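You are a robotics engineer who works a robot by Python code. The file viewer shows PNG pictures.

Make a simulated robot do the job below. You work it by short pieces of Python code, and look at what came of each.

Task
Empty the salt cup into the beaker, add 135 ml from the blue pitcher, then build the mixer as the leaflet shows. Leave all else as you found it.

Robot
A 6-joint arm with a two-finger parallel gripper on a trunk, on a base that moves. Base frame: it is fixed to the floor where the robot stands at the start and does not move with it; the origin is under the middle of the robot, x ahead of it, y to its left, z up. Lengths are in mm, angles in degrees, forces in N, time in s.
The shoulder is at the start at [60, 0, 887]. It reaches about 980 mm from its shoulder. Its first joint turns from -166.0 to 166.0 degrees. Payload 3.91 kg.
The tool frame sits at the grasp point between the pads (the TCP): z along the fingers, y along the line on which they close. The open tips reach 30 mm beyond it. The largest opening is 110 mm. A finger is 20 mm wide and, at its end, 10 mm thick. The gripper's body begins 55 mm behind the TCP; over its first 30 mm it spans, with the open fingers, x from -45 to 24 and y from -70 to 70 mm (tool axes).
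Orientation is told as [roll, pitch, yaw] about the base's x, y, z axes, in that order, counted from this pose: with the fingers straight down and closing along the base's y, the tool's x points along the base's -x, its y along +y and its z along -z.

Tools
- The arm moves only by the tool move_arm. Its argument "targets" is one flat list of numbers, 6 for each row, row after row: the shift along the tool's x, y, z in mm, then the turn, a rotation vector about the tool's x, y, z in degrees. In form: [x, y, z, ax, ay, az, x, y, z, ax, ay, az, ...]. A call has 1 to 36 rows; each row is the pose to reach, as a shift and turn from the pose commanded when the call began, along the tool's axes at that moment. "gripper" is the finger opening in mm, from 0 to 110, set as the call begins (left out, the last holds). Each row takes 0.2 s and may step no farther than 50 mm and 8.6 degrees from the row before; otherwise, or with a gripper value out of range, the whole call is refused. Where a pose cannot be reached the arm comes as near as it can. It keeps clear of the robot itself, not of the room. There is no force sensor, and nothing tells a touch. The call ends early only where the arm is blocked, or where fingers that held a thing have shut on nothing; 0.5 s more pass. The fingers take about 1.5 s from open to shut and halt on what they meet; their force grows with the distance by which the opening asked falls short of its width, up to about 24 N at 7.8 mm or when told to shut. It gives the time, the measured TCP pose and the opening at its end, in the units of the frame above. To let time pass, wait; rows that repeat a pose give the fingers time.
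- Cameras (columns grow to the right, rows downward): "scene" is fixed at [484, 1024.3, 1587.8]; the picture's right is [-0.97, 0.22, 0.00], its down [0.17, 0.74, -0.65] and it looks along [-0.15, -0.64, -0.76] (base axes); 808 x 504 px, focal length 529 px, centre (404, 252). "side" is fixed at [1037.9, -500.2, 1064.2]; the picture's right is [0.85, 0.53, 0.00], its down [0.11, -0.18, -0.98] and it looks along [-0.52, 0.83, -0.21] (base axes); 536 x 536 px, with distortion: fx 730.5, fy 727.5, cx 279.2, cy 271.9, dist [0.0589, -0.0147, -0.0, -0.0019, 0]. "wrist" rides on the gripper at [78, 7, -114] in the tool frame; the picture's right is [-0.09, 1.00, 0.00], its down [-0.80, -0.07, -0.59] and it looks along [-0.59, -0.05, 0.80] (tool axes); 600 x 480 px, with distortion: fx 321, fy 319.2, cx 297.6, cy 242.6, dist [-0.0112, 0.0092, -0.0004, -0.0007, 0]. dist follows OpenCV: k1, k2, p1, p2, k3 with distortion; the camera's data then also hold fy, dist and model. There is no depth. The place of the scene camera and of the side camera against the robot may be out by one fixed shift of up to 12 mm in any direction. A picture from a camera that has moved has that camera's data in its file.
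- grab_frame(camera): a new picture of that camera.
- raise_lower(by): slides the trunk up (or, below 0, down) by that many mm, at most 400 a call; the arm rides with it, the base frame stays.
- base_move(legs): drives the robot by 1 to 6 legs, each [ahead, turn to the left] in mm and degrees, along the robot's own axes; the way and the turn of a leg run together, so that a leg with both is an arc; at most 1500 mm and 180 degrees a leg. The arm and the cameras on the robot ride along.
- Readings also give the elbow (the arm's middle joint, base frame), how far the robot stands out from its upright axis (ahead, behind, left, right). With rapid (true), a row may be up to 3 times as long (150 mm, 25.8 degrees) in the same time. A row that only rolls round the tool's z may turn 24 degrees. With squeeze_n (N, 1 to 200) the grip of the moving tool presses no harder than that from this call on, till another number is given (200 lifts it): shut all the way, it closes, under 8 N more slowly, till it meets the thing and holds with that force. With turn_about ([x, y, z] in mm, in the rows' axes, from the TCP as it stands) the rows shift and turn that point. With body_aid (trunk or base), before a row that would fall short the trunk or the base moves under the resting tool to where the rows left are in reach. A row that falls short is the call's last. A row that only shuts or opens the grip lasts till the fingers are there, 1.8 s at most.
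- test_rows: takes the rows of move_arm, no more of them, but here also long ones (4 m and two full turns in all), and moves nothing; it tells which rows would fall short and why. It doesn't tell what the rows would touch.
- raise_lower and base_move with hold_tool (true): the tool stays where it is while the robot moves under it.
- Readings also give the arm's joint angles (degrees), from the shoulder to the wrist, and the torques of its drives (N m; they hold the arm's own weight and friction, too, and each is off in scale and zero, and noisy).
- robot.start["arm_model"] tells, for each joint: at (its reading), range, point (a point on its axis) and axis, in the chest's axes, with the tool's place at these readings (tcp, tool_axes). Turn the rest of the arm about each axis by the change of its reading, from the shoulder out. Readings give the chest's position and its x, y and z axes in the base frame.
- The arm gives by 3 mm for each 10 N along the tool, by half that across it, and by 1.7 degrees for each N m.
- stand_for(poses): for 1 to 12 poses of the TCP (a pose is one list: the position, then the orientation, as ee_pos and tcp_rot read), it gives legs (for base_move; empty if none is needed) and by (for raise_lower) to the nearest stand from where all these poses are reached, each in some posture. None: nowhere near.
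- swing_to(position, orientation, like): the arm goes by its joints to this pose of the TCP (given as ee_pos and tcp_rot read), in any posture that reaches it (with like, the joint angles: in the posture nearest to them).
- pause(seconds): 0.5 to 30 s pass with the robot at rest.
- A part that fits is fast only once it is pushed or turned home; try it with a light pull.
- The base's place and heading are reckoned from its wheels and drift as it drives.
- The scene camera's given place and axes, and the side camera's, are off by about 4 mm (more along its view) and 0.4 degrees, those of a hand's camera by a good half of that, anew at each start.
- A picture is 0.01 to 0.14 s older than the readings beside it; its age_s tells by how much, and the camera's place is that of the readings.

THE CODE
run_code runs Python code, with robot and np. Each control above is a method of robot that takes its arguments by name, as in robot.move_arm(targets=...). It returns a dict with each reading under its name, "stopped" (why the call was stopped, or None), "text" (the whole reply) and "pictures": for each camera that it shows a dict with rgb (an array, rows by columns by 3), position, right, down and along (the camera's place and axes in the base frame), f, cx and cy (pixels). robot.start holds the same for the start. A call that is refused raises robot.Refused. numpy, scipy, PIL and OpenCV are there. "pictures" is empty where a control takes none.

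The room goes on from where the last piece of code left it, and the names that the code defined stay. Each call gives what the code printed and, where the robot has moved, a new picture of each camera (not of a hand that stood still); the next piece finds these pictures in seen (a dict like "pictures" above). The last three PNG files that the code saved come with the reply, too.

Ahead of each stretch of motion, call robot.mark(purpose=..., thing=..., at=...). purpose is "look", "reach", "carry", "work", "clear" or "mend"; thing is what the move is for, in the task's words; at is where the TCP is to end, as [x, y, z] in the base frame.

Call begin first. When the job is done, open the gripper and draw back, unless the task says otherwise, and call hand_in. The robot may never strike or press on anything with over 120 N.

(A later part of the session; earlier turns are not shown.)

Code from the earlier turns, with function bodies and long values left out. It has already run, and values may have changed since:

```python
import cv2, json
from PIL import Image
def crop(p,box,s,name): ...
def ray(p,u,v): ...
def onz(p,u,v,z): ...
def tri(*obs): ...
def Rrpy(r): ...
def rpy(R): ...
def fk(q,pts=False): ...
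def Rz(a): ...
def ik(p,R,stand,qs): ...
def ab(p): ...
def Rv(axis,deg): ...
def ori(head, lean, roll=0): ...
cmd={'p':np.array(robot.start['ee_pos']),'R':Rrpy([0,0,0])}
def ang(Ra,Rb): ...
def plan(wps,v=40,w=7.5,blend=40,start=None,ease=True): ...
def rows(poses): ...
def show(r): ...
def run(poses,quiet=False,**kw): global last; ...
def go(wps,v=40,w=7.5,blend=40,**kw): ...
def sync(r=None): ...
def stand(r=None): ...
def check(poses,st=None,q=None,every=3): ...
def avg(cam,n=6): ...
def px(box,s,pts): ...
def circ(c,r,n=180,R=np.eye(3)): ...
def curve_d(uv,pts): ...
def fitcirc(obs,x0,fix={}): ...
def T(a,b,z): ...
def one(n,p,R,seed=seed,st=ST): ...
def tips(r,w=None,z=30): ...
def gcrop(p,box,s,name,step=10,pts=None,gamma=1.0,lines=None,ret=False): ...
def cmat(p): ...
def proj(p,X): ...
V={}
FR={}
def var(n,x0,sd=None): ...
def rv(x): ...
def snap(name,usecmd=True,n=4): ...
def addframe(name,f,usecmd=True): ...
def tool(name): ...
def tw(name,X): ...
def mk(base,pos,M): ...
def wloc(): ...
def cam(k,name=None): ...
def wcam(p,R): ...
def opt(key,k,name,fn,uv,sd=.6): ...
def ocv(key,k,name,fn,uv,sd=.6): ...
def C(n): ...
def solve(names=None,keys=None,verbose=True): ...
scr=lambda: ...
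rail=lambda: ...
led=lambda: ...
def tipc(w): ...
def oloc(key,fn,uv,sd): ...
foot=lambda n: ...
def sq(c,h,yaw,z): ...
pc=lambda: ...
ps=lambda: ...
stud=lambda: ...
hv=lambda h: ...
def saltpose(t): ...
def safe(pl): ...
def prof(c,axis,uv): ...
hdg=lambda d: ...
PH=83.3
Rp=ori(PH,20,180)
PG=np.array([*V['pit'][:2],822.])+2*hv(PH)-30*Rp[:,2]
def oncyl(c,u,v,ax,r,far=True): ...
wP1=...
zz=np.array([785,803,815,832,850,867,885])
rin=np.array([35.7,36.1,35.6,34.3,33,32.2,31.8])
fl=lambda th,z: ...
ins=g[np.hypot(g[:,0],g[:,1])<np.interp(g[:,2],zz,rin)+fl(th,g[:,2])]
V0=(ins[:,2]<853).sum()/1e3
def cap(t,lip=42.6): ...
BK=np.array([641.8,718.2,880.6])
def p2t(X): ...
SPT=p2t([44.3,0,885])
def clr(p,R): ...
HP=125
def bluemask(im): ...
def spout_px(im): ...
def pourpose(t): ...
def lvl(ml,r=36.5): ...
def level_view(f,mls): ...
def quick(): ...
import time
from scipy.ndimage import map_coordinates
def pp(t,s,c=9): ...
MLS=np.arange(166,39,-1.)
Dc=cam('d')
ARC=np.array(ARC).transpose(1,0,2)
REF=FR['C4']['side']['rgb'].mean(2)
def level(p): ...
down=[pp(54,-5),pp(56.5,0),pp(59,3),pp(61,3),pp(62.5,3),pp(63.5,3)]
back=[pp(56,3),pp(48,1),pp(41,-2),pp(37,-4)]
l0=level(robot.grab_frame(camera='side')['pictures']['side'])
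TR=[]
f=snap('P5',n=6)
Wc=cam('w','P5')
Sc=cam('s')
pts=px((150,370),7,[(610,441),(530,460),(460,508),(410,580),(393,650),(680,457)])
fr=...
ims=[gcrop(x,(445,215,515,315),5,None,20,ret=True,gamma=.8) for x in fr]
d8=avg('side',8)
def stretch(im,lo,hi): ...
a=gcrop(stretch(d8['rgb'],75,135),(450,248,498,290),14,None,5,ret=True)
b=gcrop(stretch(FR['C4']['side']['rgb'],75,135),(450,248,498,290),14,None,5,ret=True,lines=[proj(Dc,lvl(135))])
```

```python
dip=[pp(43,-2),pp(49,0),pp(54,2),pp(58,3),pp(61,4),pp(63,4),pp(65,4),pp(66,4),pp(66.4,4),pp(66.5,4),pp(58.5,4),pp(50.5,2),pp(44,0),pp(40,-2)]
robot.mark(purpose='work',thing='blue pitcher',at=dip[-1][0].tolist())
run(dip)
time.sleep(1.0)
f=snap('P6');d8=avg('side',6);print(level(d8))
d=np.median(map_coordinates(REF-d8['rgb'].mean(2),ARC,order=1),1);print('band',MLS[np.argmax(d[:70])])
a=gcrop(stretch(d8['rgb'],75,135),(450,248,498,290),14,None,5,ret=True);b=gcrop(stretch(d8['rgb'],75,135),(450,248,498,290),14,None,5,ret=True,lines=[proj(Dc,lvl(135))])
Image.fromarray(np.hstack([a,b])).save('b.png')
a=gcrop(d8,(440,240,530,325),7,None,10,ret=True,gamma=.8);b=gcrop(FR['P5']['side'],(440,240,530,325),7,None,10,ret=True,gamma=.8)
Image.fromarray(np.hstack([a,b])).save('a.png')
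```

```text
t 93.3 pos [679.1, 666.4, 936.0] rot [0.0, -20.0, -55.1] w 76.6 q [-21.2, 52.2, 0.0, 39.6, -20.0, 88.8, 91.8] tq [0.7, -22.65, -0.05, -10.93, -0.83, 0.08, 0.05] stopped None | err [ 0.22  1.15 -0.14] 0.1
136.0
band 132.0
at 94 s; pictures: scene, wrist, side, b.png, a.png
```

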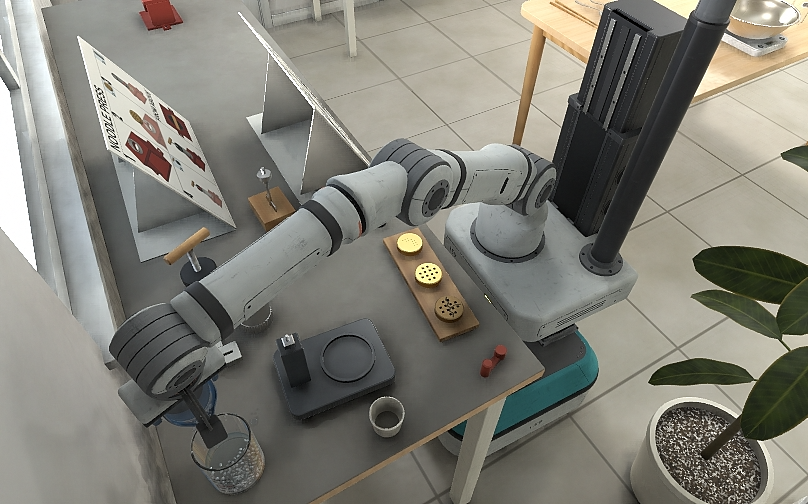

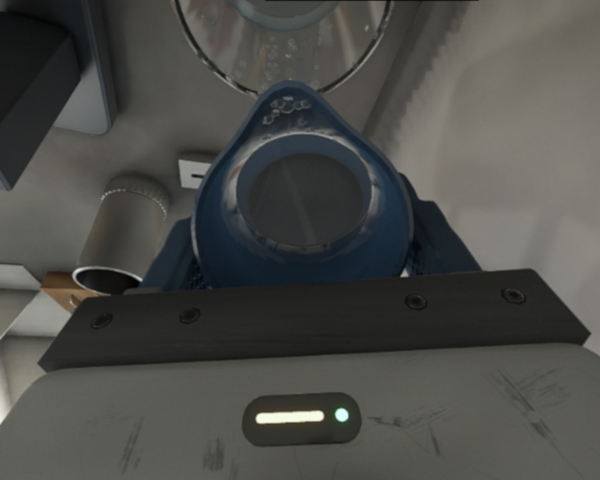

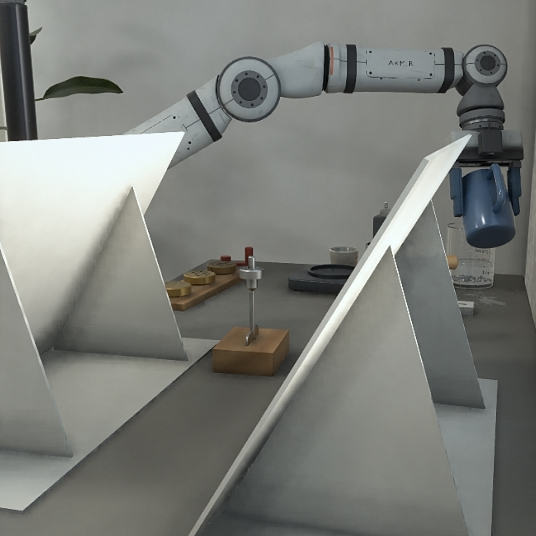

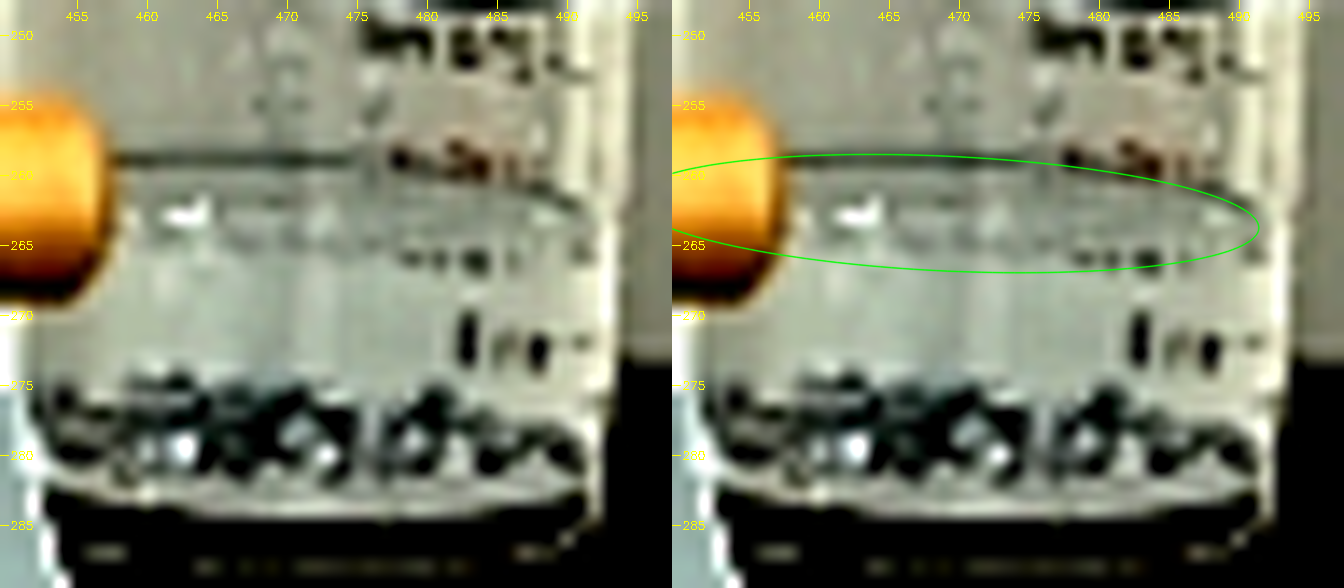

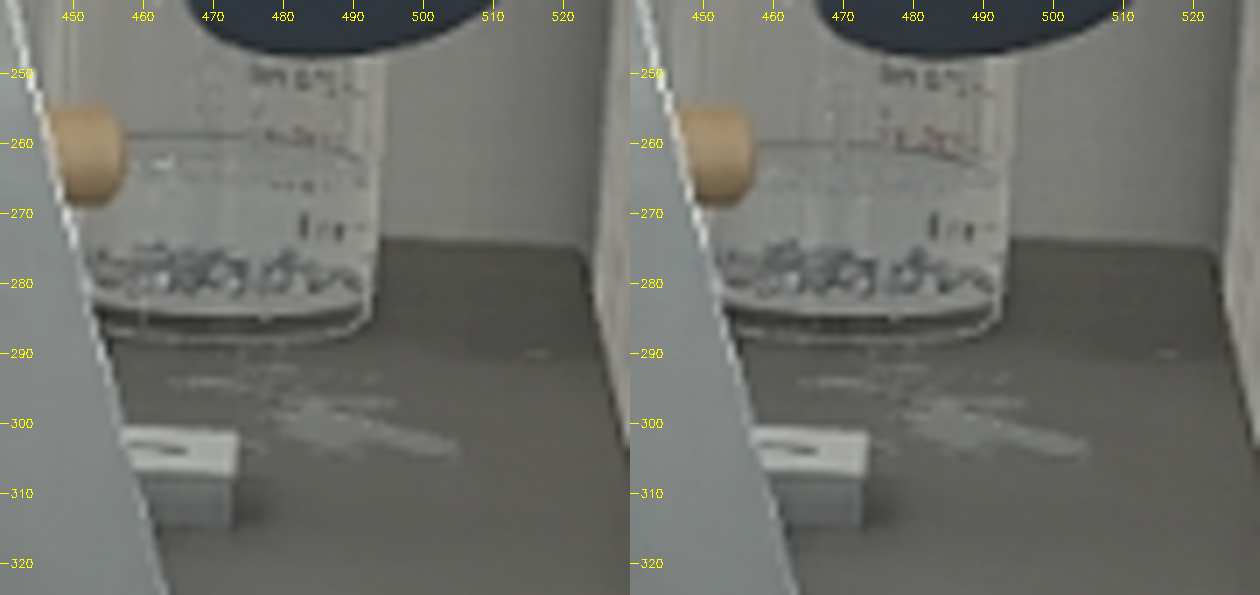

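```python
pl=plan([(pourpose(20)[0]+[-3,-6,55],ori(122,6,180)),(T(760,300,990),ori(108,20,180)),(PG+[0,0,138],Rp),(PG+[0,0,12],Rp)],v=28,w=5,blend=35)
pl+=[(PG+[0,0,z],Rp) for z in(5,1.5,0)]
print([round(clr(*x)[0]) for x in pl[:8]])
assert min(clr(*x)[0] for x in pl)>7
safe(pl)
robot.mark(purpose='carry',thing='blue pitcher',at=PG.tolist())
run(pl);f=snap('P7')
gcrop(f['wrist'],(140,20,480,300),3,'a.png',20,lines=[proj(cam('w','P7'),C('pit')())],gamma=.7)
gcrop(f['scene'],(140,300,290,504),5,'b.png',20)
gcrop(FR['C2']['wrist'],(0,70,200,280),5,'c.png',20,gamma=.55,pts=proj(cam('w','C2'),np.r_[pc(),ps(),[stud()]]))
```

```text
[12, 16, 19, 22, 24, 31, 43, 60]
t 99.2 pos [525.2, 363.2, 850.6] rot [-0.1, 19.8, -96.7] w 76.6 q [16.2, 16.3, 0.0, 115.3, 26.3, 49.7, 78.1] tq [0.19, -13.17, 0.07, -9.12, 0.72, 0.09, 0.01] stopped None | err [1.23 0.   0.41] 0.22
at 99 s; pictures: scene, wrist, side, a.png, b.png, c.png
```

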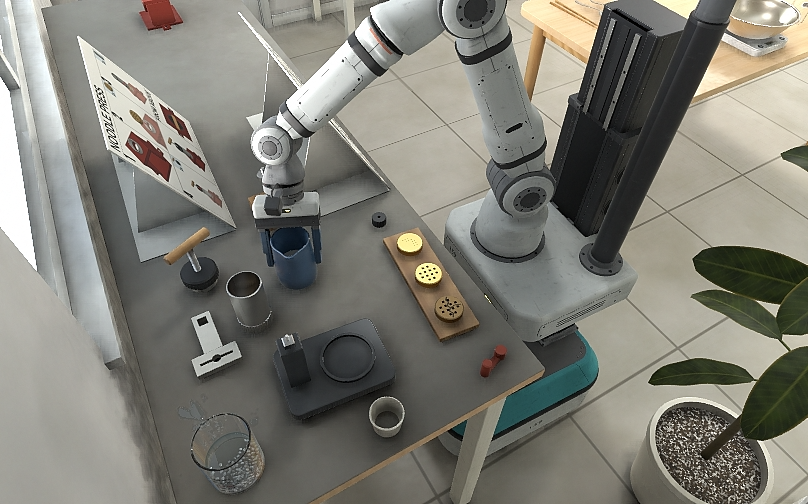

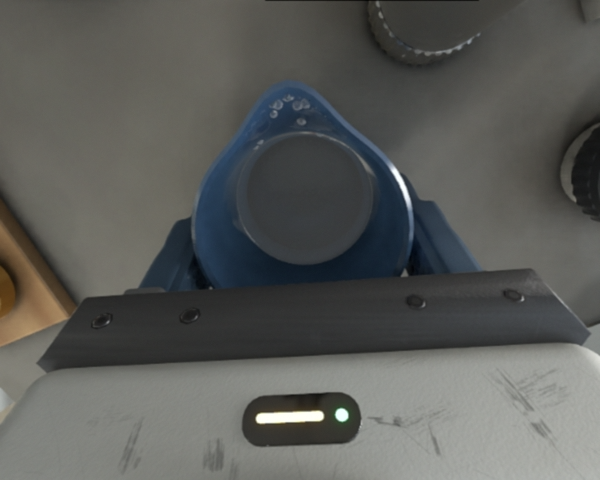

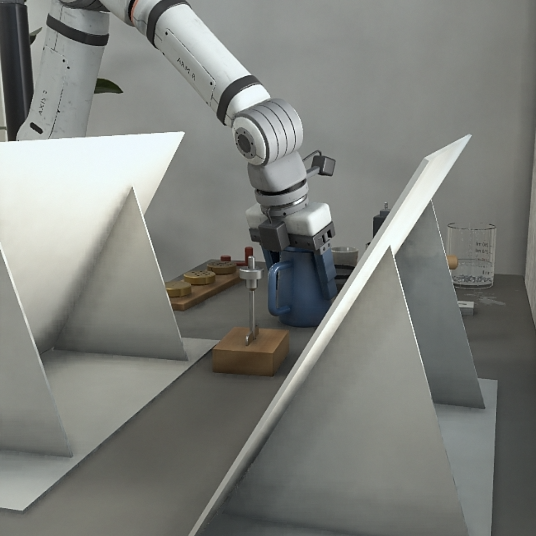

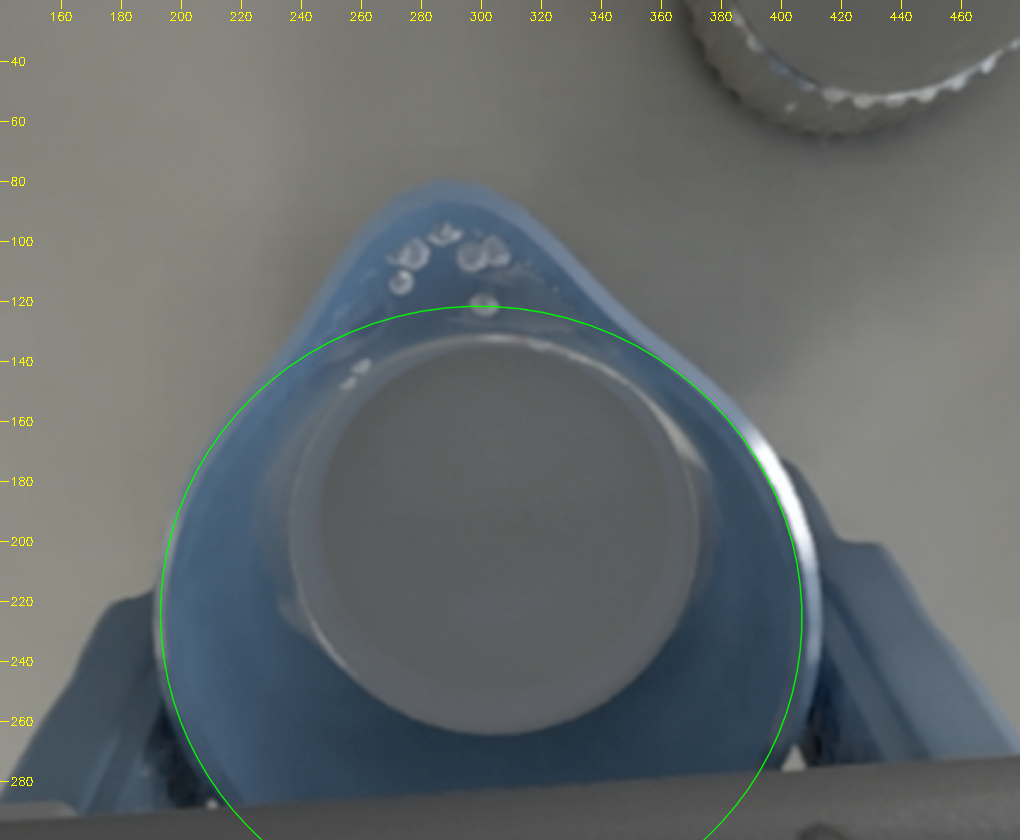

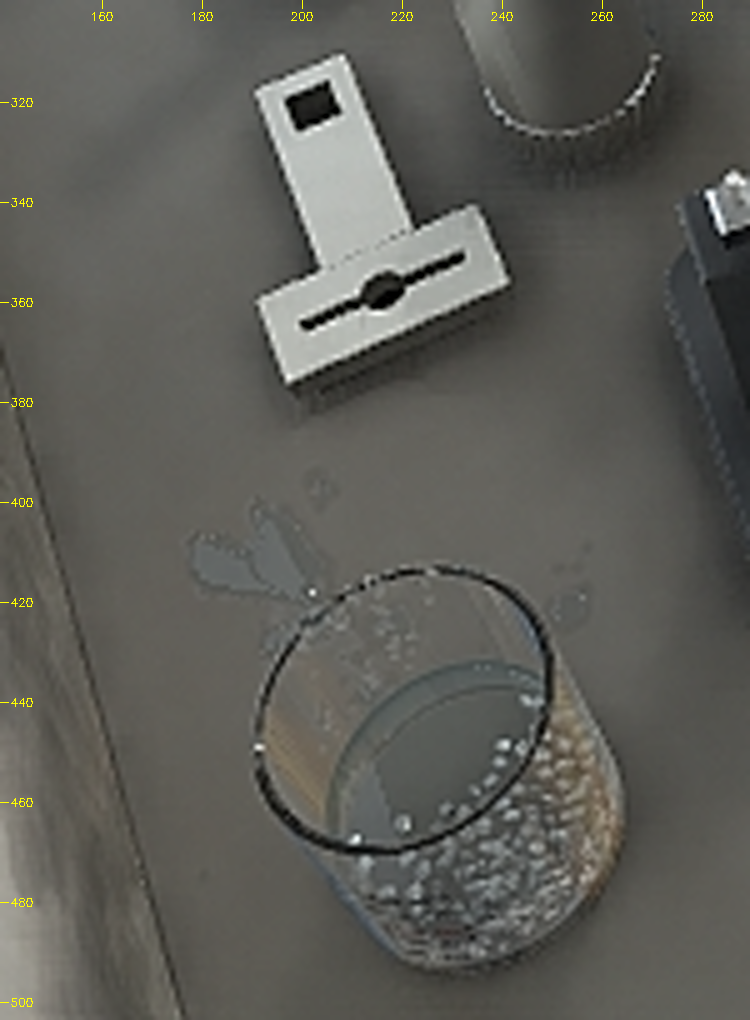

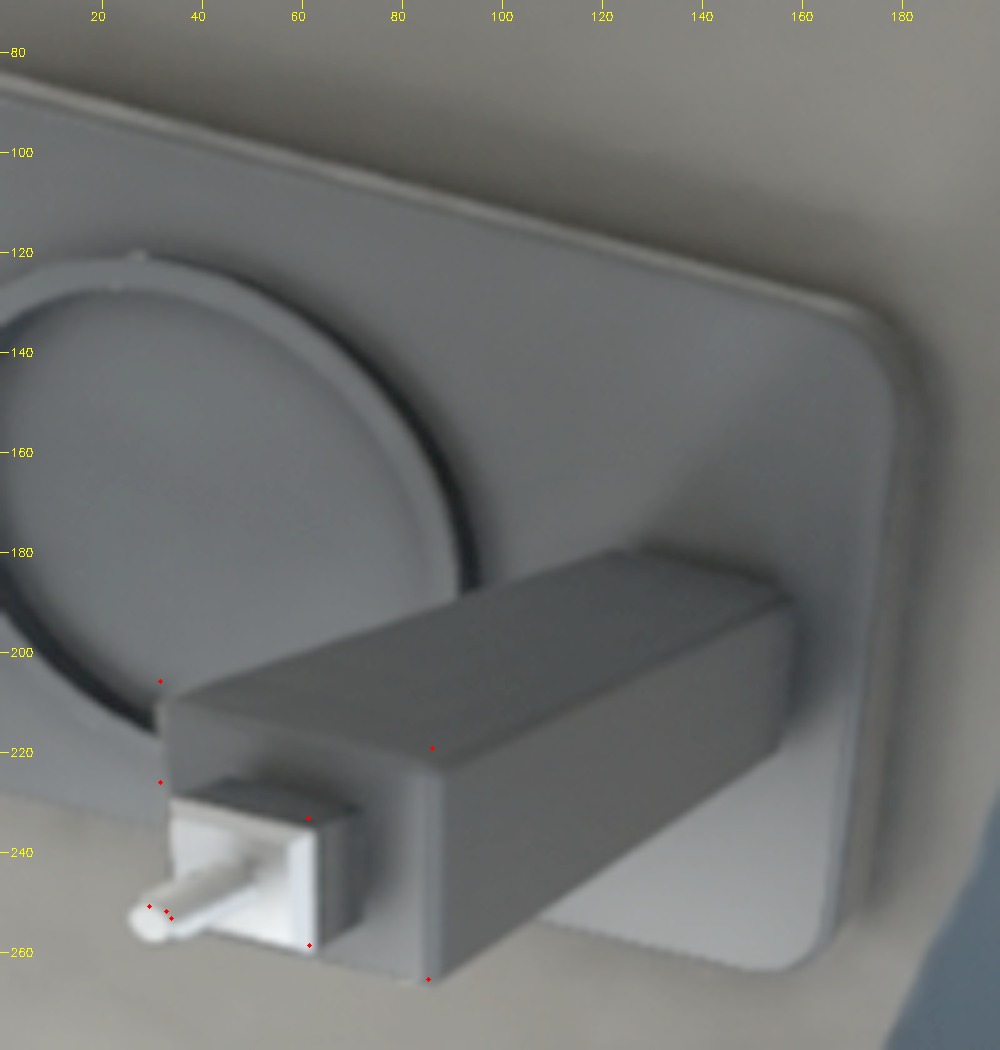

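```python
Wc=cam('w','P1')
wP7=px((140,20),3,[(495,334),(390,364),(315,440),(288,530),(312,632),(380,700),(495,735),(610,695),(680,610),(702,520),(672,428),(600,362)])
for z in(810,815,820,825): print(z,fitcirc([(Wc,wP7)],[525,371,z,35],{2:z}),np.interp(z,zz,rin),V0-(ins[:,2]<z).sum()/1e3)
print(fitcirc([(Wc,wP1)],[525,371,852.5,33],{2:852.5}))
var('ring',[455,583,805,41.5]);var('ringo',[46]);var('zb',[798])
ringo=lambda:circ(V['ring'][:3],V['ringo'][0],91)
ocv('riS','s',None,C('ring'),px((265,310),8,[(670,199),(570,226),(490,300),(466,400),(500,485),(640,548),(770,505),(845,410),(850,310),(780,224)]))
ocv('roS','s',None,ringo,px((265,310),8,[(670,179),(560,206),(470,290),(443,400),(480,500),(640,570),(790,520),(870,410),(872,305),(790,204)]))
ocv('riH1','w','H1',C('ring'),px((160,100),4,[(812,408),(730,432),(670,490),(647,570),(665,655),(735,715),(915,708),(965,660),(880,420)]))
ocv('roH1','w','H1',ringo,px((160,100),4,[(812,388),(720,414),(653,480),(627,570),(647,662),(700,718),(950,704),(985,668),(885,402)]))
ocv('riC2','w','C2',C('ring'),px((0,70),5,[(110,288),(20,315),(230,318),(340,405),(410,510),(428,590),(10,612),(80,695),(150,738)]))
ocv('roC2','w','C2',ringo,px((0,70),5,[(110,257),(10,283),(240,286),(360,378),(435,490),(458,580)]))
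opt('pcC2','w','C2',lambda:pc()[[0,1,3]],px((0,70),5,[(433,766),(155,701),(434,984)]),1)
opt('psC2','w','C2',lambda:ps()[[0,1,3]],px((0,70),5,[(316,828),(170,796),(317,955)]))
opt('stC2','w','C2',stud,px((0,70),5,[(150,921)]))
opt('pbS','s',None,lambda:sq(V['post'],V['post'][4],V['post'][2],V['zb'][0])[:2],px((265,310),8,[(210,622),(369,561)]))
opt('pbC2','w','C2',lambda:sq(V['post'],V['post'][4],V['post'][2],V['zb'][0])[[0,1,3]],px((0,70),5,[(797,592),(622,547),(780,749)]),1)
var('bki',[36.5,39.5])
bki=lambda:circ(V['bk'][:3],V['bki'][0],91);bko=lambda:circ(V['bk'][:3],V['bki'][1],91)
ocv('bkiC2','w','C2',bki,px((160,20),4,[(545,197),(380,265),(302,430),(330,560),(720,265),(792,430),(770,555)]),1)
ocv('bkoC2','w','C2',bko,px((160,20),4,[(545,172),(365,248),(285,430),(310,568),(735,248),(811,430),(790,560)]),1)
ocv('bkoC3','w','C3',bko,px((160,20),4,[(300,501),(500,489),(700,467),(850,442),(925,407),(153,481)]),1)
ocv('bkiP5','w','P5',bki,px((160,0),4,[(90,20),(165,197),(262,303),(388,371),(626,360),(770,262),(858,125)]),1)
var('pito',[34.5])
pito=lambda:circ(V['pit'][:3],V['pito'][0],91)
ocv('pitP0','w','P0',pito,px((160,20),4,[(338,680),(365,575),(375,805),(460,882),(575,909),(690,878),(770,795),(801,680),(775,570)]))
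ocv('pitP1','w','P1',pito,px((140,20),3,[(152,620),(165,525),(205,435),(172,735),(822,620),(800,510),(760,430),(803,730)]))
var('cupo',[27]);cupo=lambda:circ(V['cup'][:3],V['cupo'][0],91)
ocv('cupC0','w','C0',cupo,px((180,80),4,[(500,290),(350,338),(252,510),(300,665),(500,767),(680,680),(748,510),(680,355)]))
solve()
```

```text
810 (array([525.11, 370.39, 810.  ,  36.46]), 0.94) 35.80833333333334 159.54799999999997
815 (array([525.32, 371.16, 815.  ,  35.4 ]), 0.94) 35.6 139.47199999999998
820 (array([525.53, 371.93, 820.  ,  34.34]), 0.94) 35.21764705882353 119.81999999999996
825 (array([525.74, 372.7 , 825.  ,  33.28]), 0.94) 34.83529411764706 100.53599999999997
(array([525.25, 371.7 , 852.5 ,  32.68]), 0.3)
wc [-0.63 -2.76  0.97 -0.01  0.05  0.1 ] +- [0.4 0.2 0.5 0.1 0.1 0.1]
sc [ 1.05 -1.06  0.23  0.07  0.49  0.07] +- [3.7 3.4 3.1 0.1 0.1 0.2]
dc [-0.99  1.17 -0.28  0.01  0.06  0.12] +- [3.7 3.4 3.1 0.1 0.1 0.2]
G [-14.68  10.83  -0.49   0.94] +- [3.3 3.5 3.3 0.2]
f_H1 [ 0.38 -0.45 -0.02 -0.05 -0.06  0.  ] +- [0.4 0.4 0.4 0.1 0.1 0.1]
scr [ 23.52 -64.1   25.18  45.91] +- [0.4 0.6 0.2 0.3]
rail [ 22.45  55.3  -54.95 -73.98] +- [0.6 0.5 0.7 0.6]
led [ 24.47 -88.01   6.42] +- [0.7 0.6 0.2]
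tip [ 0.83 29.85  9.92] +- [0.2 0.4 0.2]
cup [411.34 698.38 821.2   25.88] +- [0.4 0.5 0.6 0.2]
bk [641.96 718.35 880.55  38.39] +- [0.4 0.4 0.4 0.2]
zt [779.99] +- [1.]
cupf [21.06] +- [0.4]
bkf [39.5] +- [1000.]
pit [524.84 371.36 884.67  33.43] +- [0.4 0.5 0.7 0.4]
pitf [35.] +- [1000.]
hub [199.83 617.83 797.92] +- [1.  0.8 1.3]
grip [235.36 645.38 814.59] +- [0.9 0.8 1.2]
tc [132.49 657.46] +- [1.2 1.1]
tc2 [700.32 840.98] +- [1.3 1.9]
post [539.69 600.58  12.45 903.58  15.73 913.28   8.27 926.43] +- [0.3 0.4 0.5 0.5 0.1 0.5 0.1 0.5]
blk [612.77 162.13 806.66] +- [1.3 1.8 1.2]
lb [486.78 229.08] +- [1.2 1.6]
pad [563.39 191.38 904.93] +- [1.2 1.8 1.1]
f_C0 [-0.26  0.02  0.   -0.01  0.01  0.  ] +- [0.4 0.4 0.5 0.1 0.1 0.1]
f_C1 [-0. -0.  0. -0. -0.  0.] +- [0.5 0.5 0.5 0.1 0.1 0.1]
f_C2 [ 0.02  0.53  0.1   0.03  0.05 -0.1 ] +- [0.3 0.4 0.4 0.1 0.1 0.1]
f_C3 [ 0.02 -0.15 -0.03 -0.01 -0.01 -0.  ] +- [0.4 0.4 0.4 0.1 0.1 0.1]
f_C4 [ 0.  0.  0. -0.  0.  0.] +- [0.5 0.5 0.5 0.1 0.1 0.1]
f_P0 [ 0.11 -0.    0.   -0.   -0.01 -0.  ] +- [0.4 0.4 0.5 0.1 0.1 0.1]
f_P1 [-0.23  0.05 -0.01  0.   -0.   -0.  ] +- [0.4 0.4 0.4 0.1 0.1 0.1]
f_P2 [-0. -0. -0.  0.  0. -0.] +- [0.5 0.5 0.5 0.1 0.1 0.1]
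f_P3 [-0.  0. -0. -0.  0.  0.] +- [0.5 0.5 0.5 0.1 0.1 0.1]
f_P4 [ 0. -0.  0.  0.  0.  0.] +- [0.5 0.5 0.5 0.1 0.1 0.1]
f_P5 [-0.04  0.02 -0.04 -0.   -0.    0.  ] +- [0.4 0.4 0.5 0.1 0.1 0.1]
f_P6 [ 0.  0.  0.  0. -0. -0.] +- [0.5 0.5 0.5 0.1 0.1 0.1]
f_P7 [ 0.  0.  0. -0.  0. -0.] +- [0.5 0.5 0.5 0.1 0.1 0.1]
ring [456.51 582.87 809.52  40.45] +- [0.4 0.5 0.6 0.2]
ringo [45.5] +- [0.2]
zb [802.98] +- [1.1]
bki [36.72 39.77] +- [0.2 0.2]
pito [35.2] +- [0.2]
cupo [27.22] +- [0.2]
rms>1: {'pcH1': 1.8, 'riH1': 1.1, 'roH1': 1.2, 'riC2': 1.2, 'pcC2': 1.1, 'pbS': 1.1, 'cupC0': 1.3}
at 99 s; pictures: none, as the robot has not moved
```

```python
BK=V['bk'][:3].copy();Rb=ori(12,0,0);BG=np.array([*BK[:2],868.])
robot.mark(purpose='clear',thing='blue pitcher',at=(PG+[0,0,105]).tolist())
run([(cmd['p'],cmd['R'])],gripper=94)
pl=plan([(PG+[0,0,70],Rp),(PG+[5,8,125],ori(PH+5,18,180)),(BG+[-15,-45,115],ori(2,0,0)),(BG+[0,0,70],Rb)],v=36,w=8,blend=30)
check(pl,every=4);safe(pl)
robot.mark(purpose='reach',thing='beaker',at=BG.tolist())
run(pl,gripper=102);f=snap('B0')
gcrop(f['wrist'],(160,20,460,290),4,'a.png',20,lines=[proj(cam('w','B0'),bko())],gamma=.7)
gcrop(f['wrist'],(0,20,200,220),5,'b.png',20,gamma=.8)
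```

```text
t 99.7 pos [525.3, 363.1, 850.6] rot [-0.1, 19.8, -96.7] w 94.6 q [16.2, 16.3, 0.0, 115.2, 26.3, 49.6, 78.1] tq [0.02, -11.12, 0.09, -8.32, 0.44, 0.17, 0.0] stopped None | err [ 1.33 -0.1   0.41] 0.22
0 [523.97 363.2  867.38] [ 16.34  14.65   0.   114.49  25.67  51.81  79.2 ]  dq 2
4 [535.61 391.68 975.6 ] [ 11.64  10.89   0.   100.69  18.3   68.86  81.95]  dq 3
8 [567.1  488.78 978.23] [-0.76 19.2   0.   87.99 12.33 73.36 67.14]  dq 4
12 [598.61 585.95 980.74] [-10.98  29.96   0.    70.46   5.83  80.2   49.89]  dq 5
16 [630.13 682.81 971.44] [-18.88  44.67   0.    46.26   0.13  89.09  30.  ]  dq 6
18 [641.96 718.35 938.  ] [-20.77  52.1    0.    37.49  -0.01  90.4   23.82]  dq 3
t 104.0 pos [642.0, 719.1, 937.2] rot [-0.3, 0.0, 11.8] w 102.5 q [-20.8, 52.7, 0.0, 36.4, -0.2, 91.0, 24.0] tq [0.6, -20.24, -0.39, -9.72, 0.17, -0.07, 0.08] stopped None | err [ 0.04  0.75 -0.8 ] 0.36
at 104 s; pictures: scene, wrist, side, a.png, b.png
```

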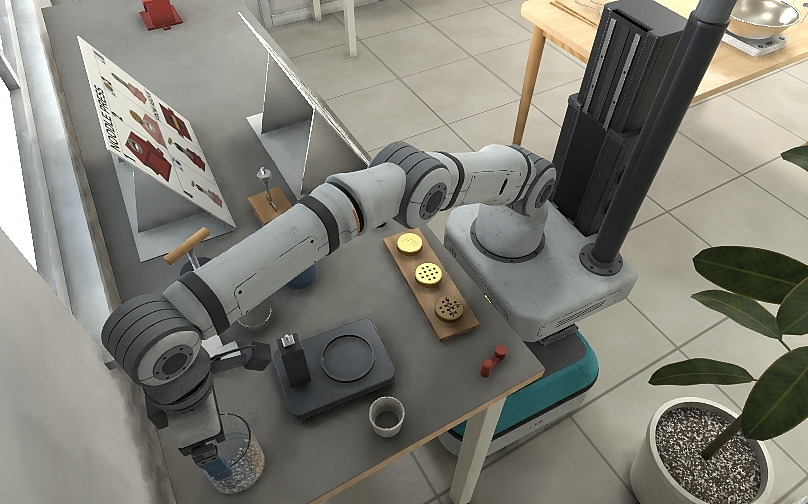

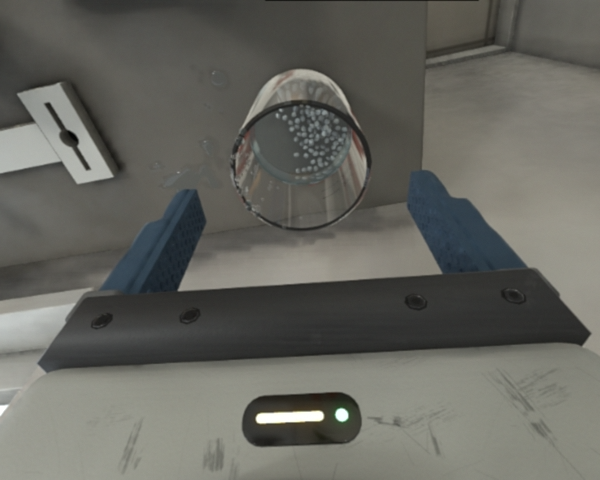

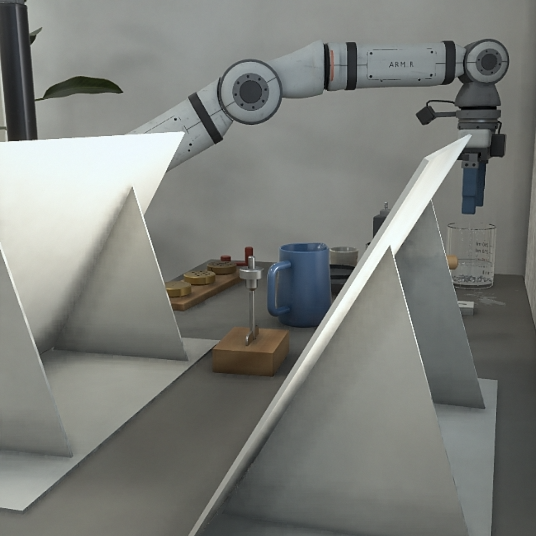

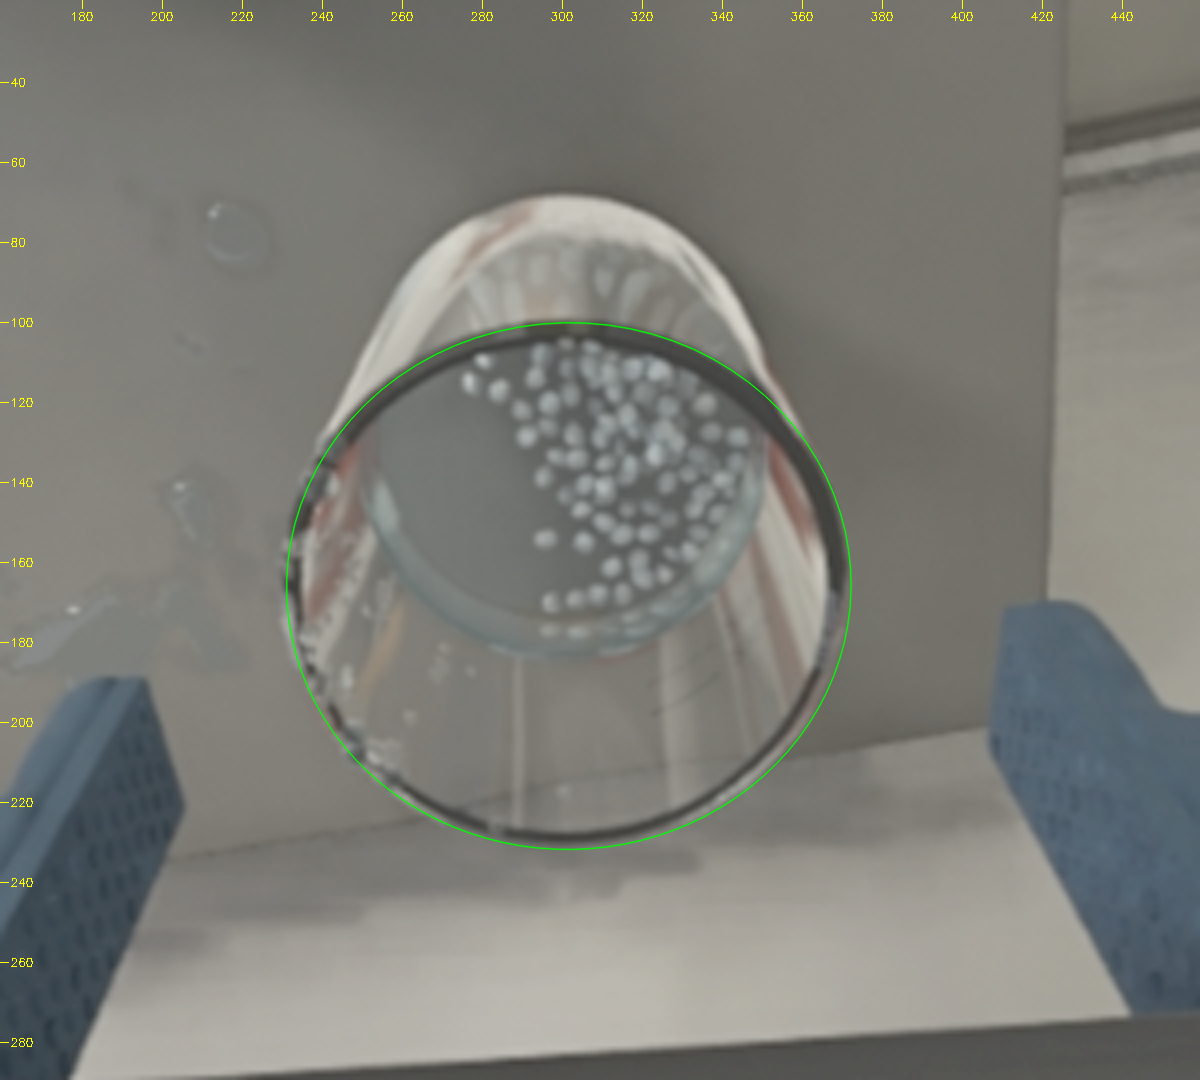

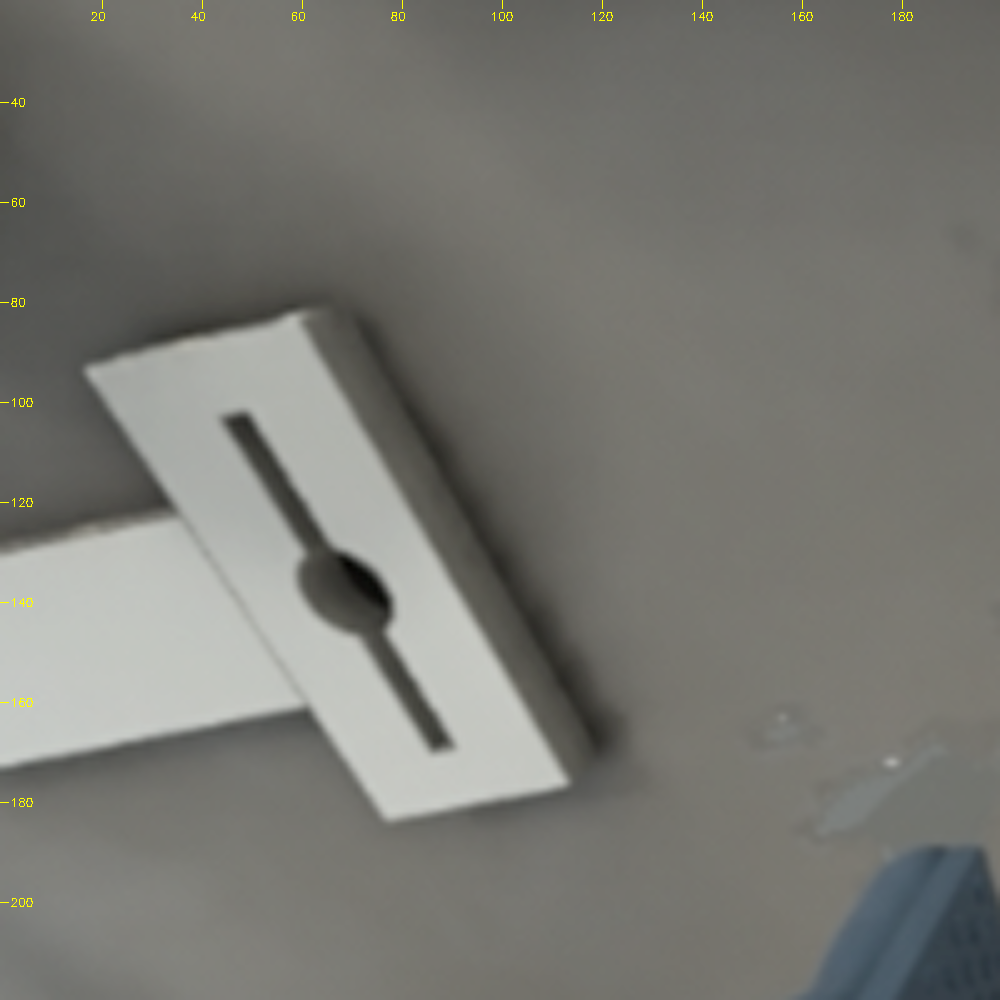

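```python
go([(BG,Rb)],v=30)
fb=snap('B1')
r=run([(cmd['p'],cmd['R'])],gripper=0);f=snap('B2')
RP=np.array([*V['ring'][:2],868+803-780.])
if 74<r['width']<82:
    pl=[(BG+[0,0,4],Rb)]+plan([(BG+[0,0,62],Rb),(T(700,515,935),Rb),(T(612,497,935),Rb),(RP+[0,0,42],Rb),(RP+[0,0,11],Rb)],v=22,blend=25,start=(BG+[0,0,4],Rb))
    safe(pl)
    robot.mark(purpose='carry',thing='beaker',at=RP.tolist())
    run(pl);f=snap('B3')
    bf=circ([*cmd['p'][:2],cmd['p'][2]-88],39.6)
    gcrop(f['wrist'],(170,40,430,290),4,'a.png',20,gamma=.6)
    gcrop(f['scene'],(300,290,400,400),9,'b.png',20,gamma=.6)
    gcrop(f['side'],(290,170,390,300),8,'c.png',20,gamma=.6)
```

```text
t 105.3 pos [643.1, 717.7, 866.8] rot [-0.2, 0.0, 11.7] w 102.5 q [-20.7, 52.3, 0.0, 48.1, -0.2, 79.8, 24.0] tq [0.23, -20.41, 0.13, -9.63, 0.11, 0.01, -0.07] stopped None | err [ 1.14 -0.65 -1.2 ] 0.36
t 107.3 pos [643.4, 717.9, 866.8] rot [-0.2, 0.1, 11.7] w 79.8 q [-20.7, 52.4, 0.0, 47.8, -0.2, 79.9, 24.0] tq [0.32, -19.72, -0.06, -9.54, 0.08, -0.08, -0.01] stopped None | err [ 1.44 -0.45 -1.2 ] 0.37
t 111.7 pos [458.9, 582.1, 900.0] rot [-0.2, 0.1, 11.7] w 79.8 q [-20.6, 15.5, 0.0, 105.1, -0.2, 59.5, 24.0] tq [-0.4, -12.95, 0.24, -10.48, 0.12, -0.01, 0.04] stopped None | err [ 2.39 -0.77 -2.  ] 0.37
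at 112 s; pictures: scene, wrist, side, a.png, b.png, c.png
```

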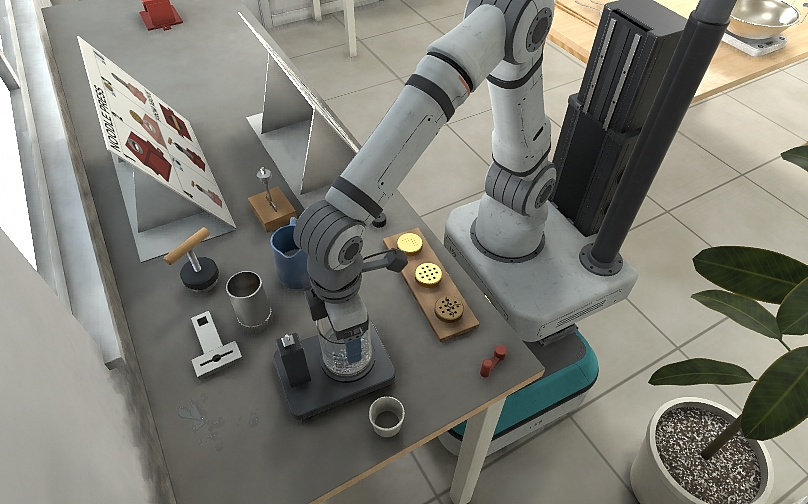

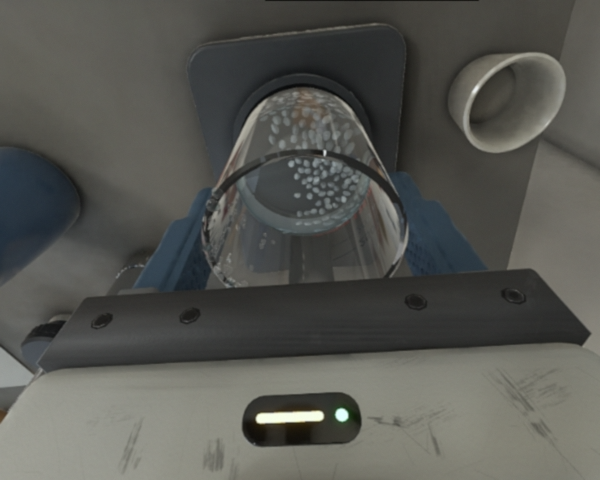

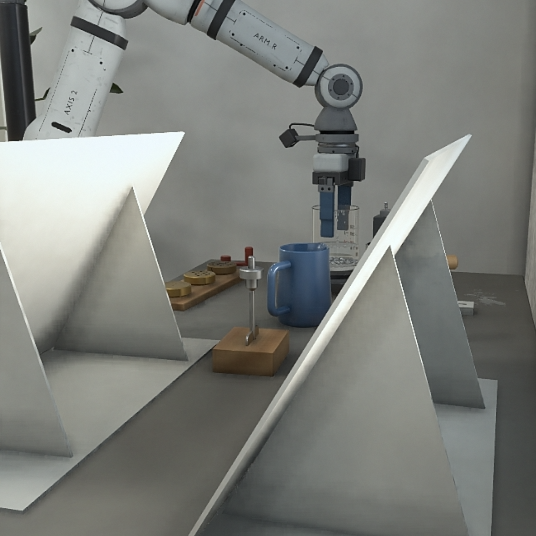

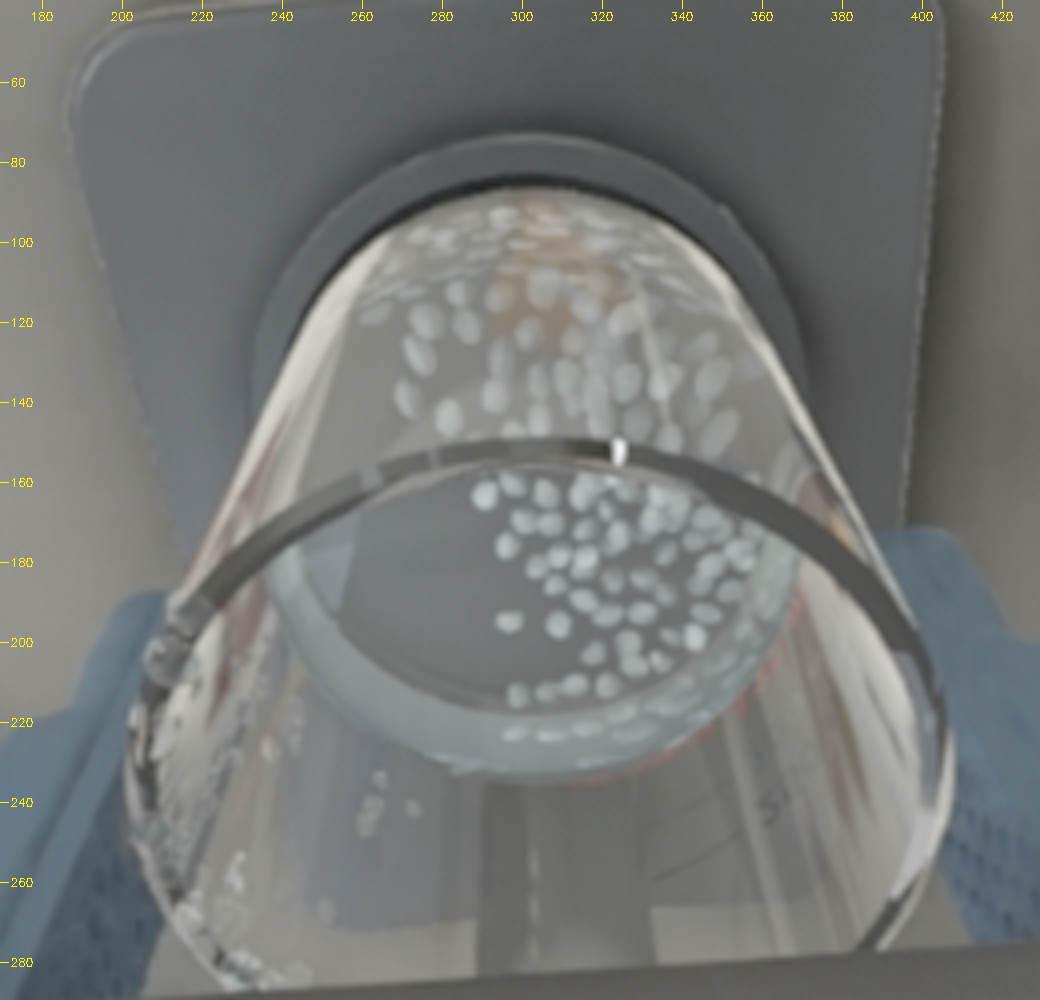

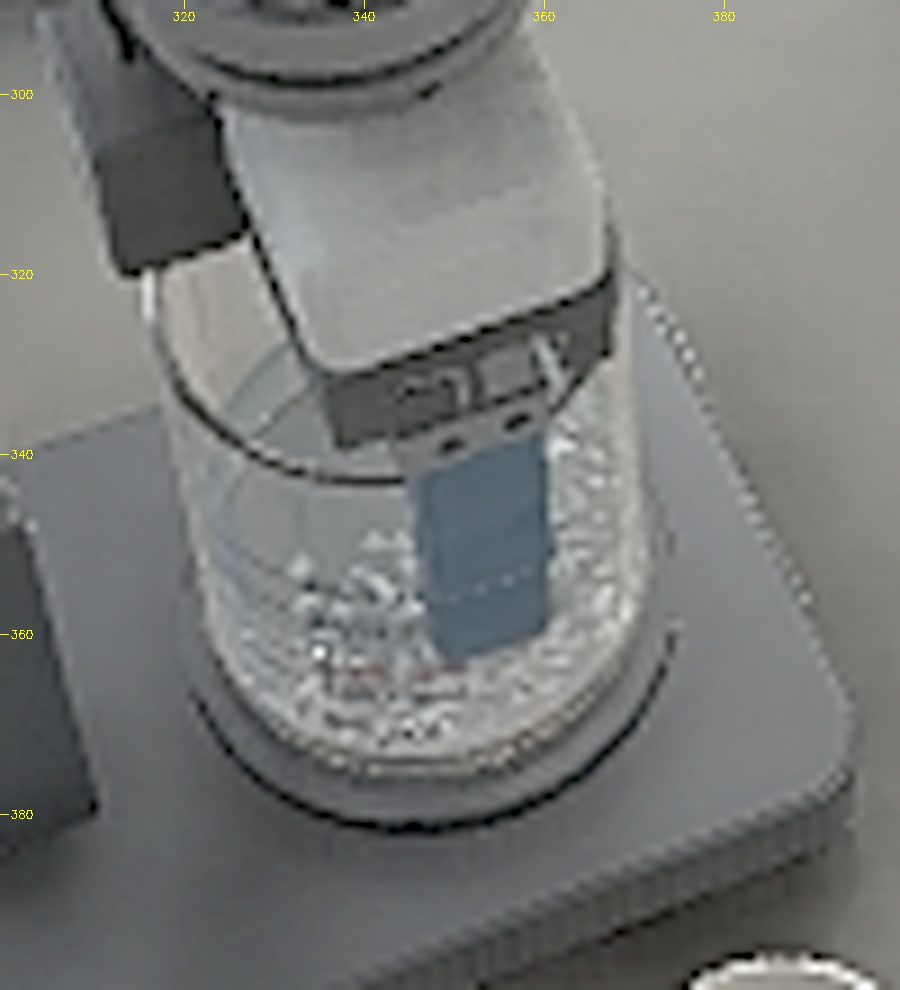

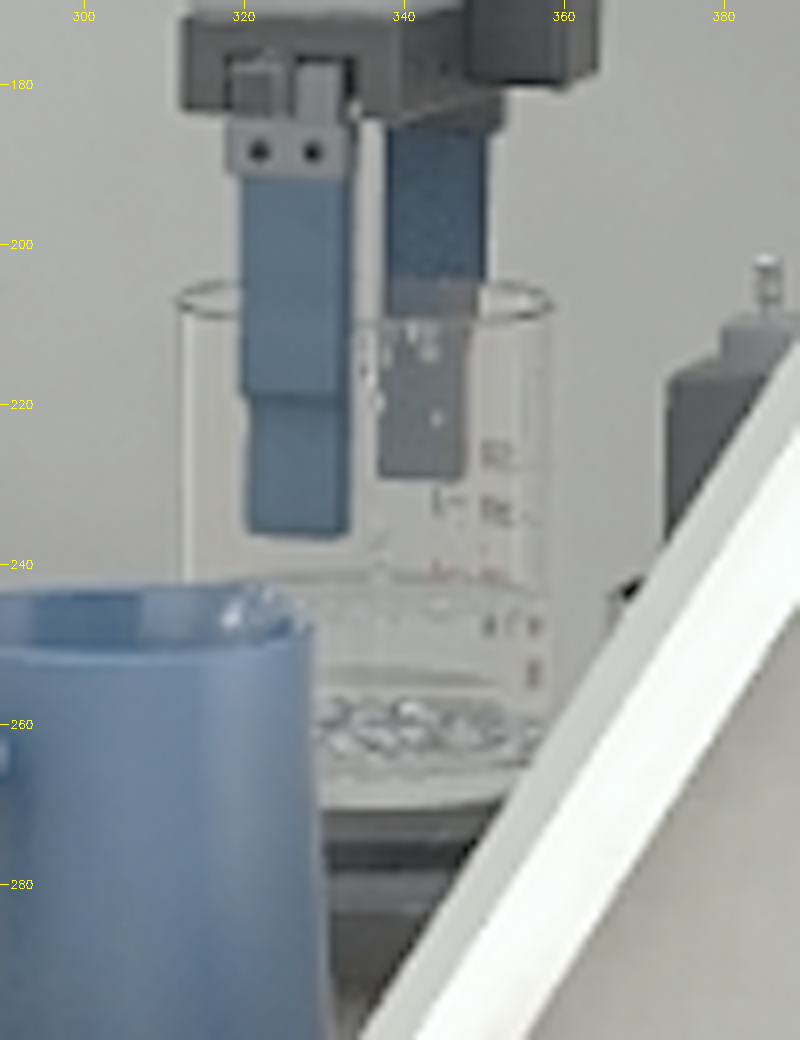

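```python
Wc=cam('w','B3')
def edgepts(p,uv,rng=4,sign=1,ch=None):
    # refine curve points along normals; sign=+1: brighter toward the inside (left of travel)
    g=cv2.GaussianBlur((p['rgb'].astype(float).mean(2) if ch is None else ch(p['rgb'].astype(float))),(0,0),.7);t=np.gradient(uv,axis=0);t/=np.linalg.norm(t,axis=1)[:,None];n=np.stack([-t[:,1],t[:,0]],1)
    n*=np.sign(((uv.mean(0)-uv)*n).sum());s=np.arange(-rng,rng+.01,.1);out=[]
    for a,b,tt in zip(uv,n,t):
        pr=np.mean([map_coordinates(g,(a+s[:,None]*b+k*tt).T[::-1],order=3) for k in(-1,0,1)],0);d=np.gradient(pr)*sign;out.append(a+s[np.argmax(d)]*b)
    return np.array(out)
def arc(c,r,a0,a1,n=21):
    t=np.radians(np.linspace(a0,a1,n));return np.array(c)+r*np.stack([np.cos(t),np.sin(t),0*t],1)
zb_=tool('B3')[0][2]-(tool('B2')[0][2]-780)+.8
e1=edgepts(Wc,proj(Wc,arc([*RP[:2],zb_],39.5,192-45,192+45)),3,1);e2=edgepts(Wc,proj(Wc,arc(V['ring'][:3],45.5,192-75,192+75)),3,1);e3=edgepts(Wc,proj(Wc,arc(V['ring'][:3],40.5,192-40,192+40)),2.5,-1)
print('beaker foot',fitcirc([(Wc,e1)],[456,583,zb_,39.5],{2:zb_,3:39.5}),'ring out',fitcirc([(Wc,e2)],[456,583,809.5,45.5],{2:809.5}),'ring in',fitcirc([(Wc,e3)],[456,583,809.5,40.5],{2:809.5,3:40.5}))
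gcrop(Wc,(220,60,390,150),7,'a.png',20,gamma=.6,pts=np.r_[e1,e2,e3]);print(tool('B3')[0],cmd['p'],tool('B2')[0])
```

```text
beaker foot (array([456.3 , 582.52, 814.56,  39.5 ]), 0.26) ring out (array([455.16, 582.21, 809.5 ,  44.74]), 0.79) ring in (array([456.27, 582.15, 809.5 ,  40.5 ]), 0.16)
[457.83 582.74 901.13] [456.51 582.87 902.  ] [642.75 718.61 867.37]
at 112 s; pictures: a.png
```

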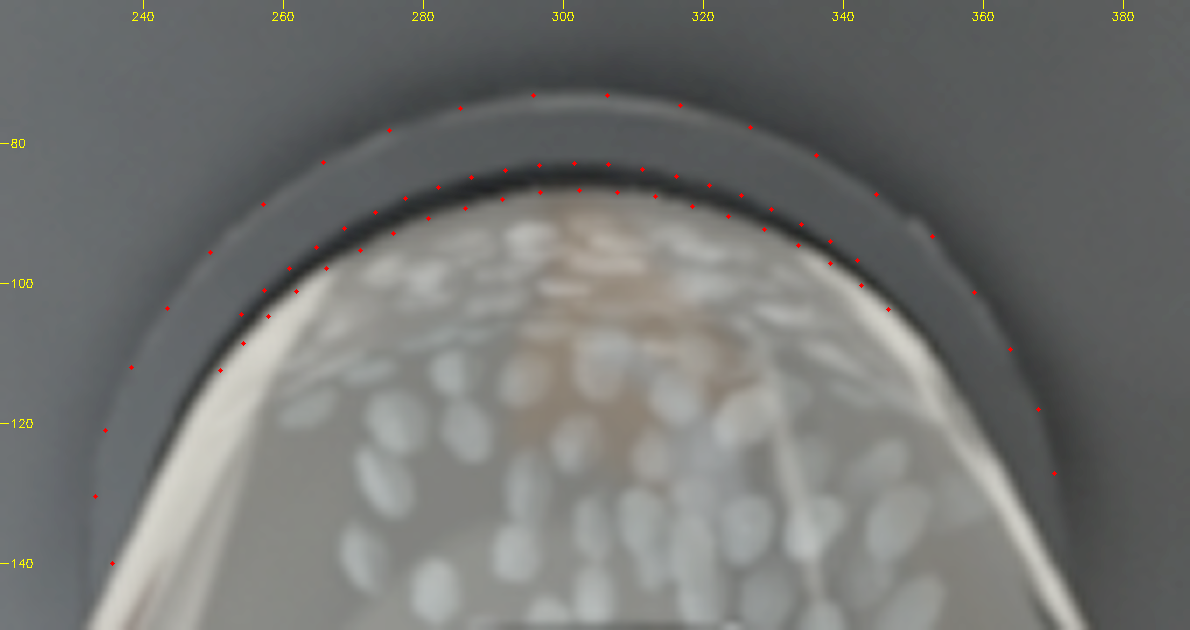

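```python
xy=cmd['p'][:2]+[0,-.3]
run([(np.array([*xy,z]),Rb) for z in(898.5,895,892,890,888.5)]);f=snap('B4')
Wc=cam('w','B4')
e1b=edgepts(Wc,e1,3,1);print('foot shift px',(e1b-e1).mean(0),tool('B4')[0])
gcrop(f['wrist'],(170,40,430,290),4,'a.png',20,gamma=.6,pts=e1)
a=gcrop(f['side'],(300,170,400,290),6,None,10,gamma=.6,ret=True);b=gcrop(FR['B3']['side'],(300,170,400,290),6,None,10,gamma=.6,ret=True)
Image.fromarray(np.hstack([a,b])).save('b.png')
gcrop(FR['P0']['wrist'],(450,0,550,80),10,'c.png',10)
```

```text
t 112.9 pos [457.9, 583.5, 890.4] rot [-0.2, 0.0, 11.7] w 79.8 q [-20.6, 16.2, 0.0, 106.1, -0.2, 57.8, 23.9] tq [0.61, -11.27, 0.09, -9.19, -0.12, -0.12, 0.06] stopped None | err [1.39 0.93 1.9 ] 0.36
foot shift px [0.12 0.43] [457.49 583.32 889.51]
at 113 s; pictures: scene, wrist, side, a.png, b.png, c.png
```

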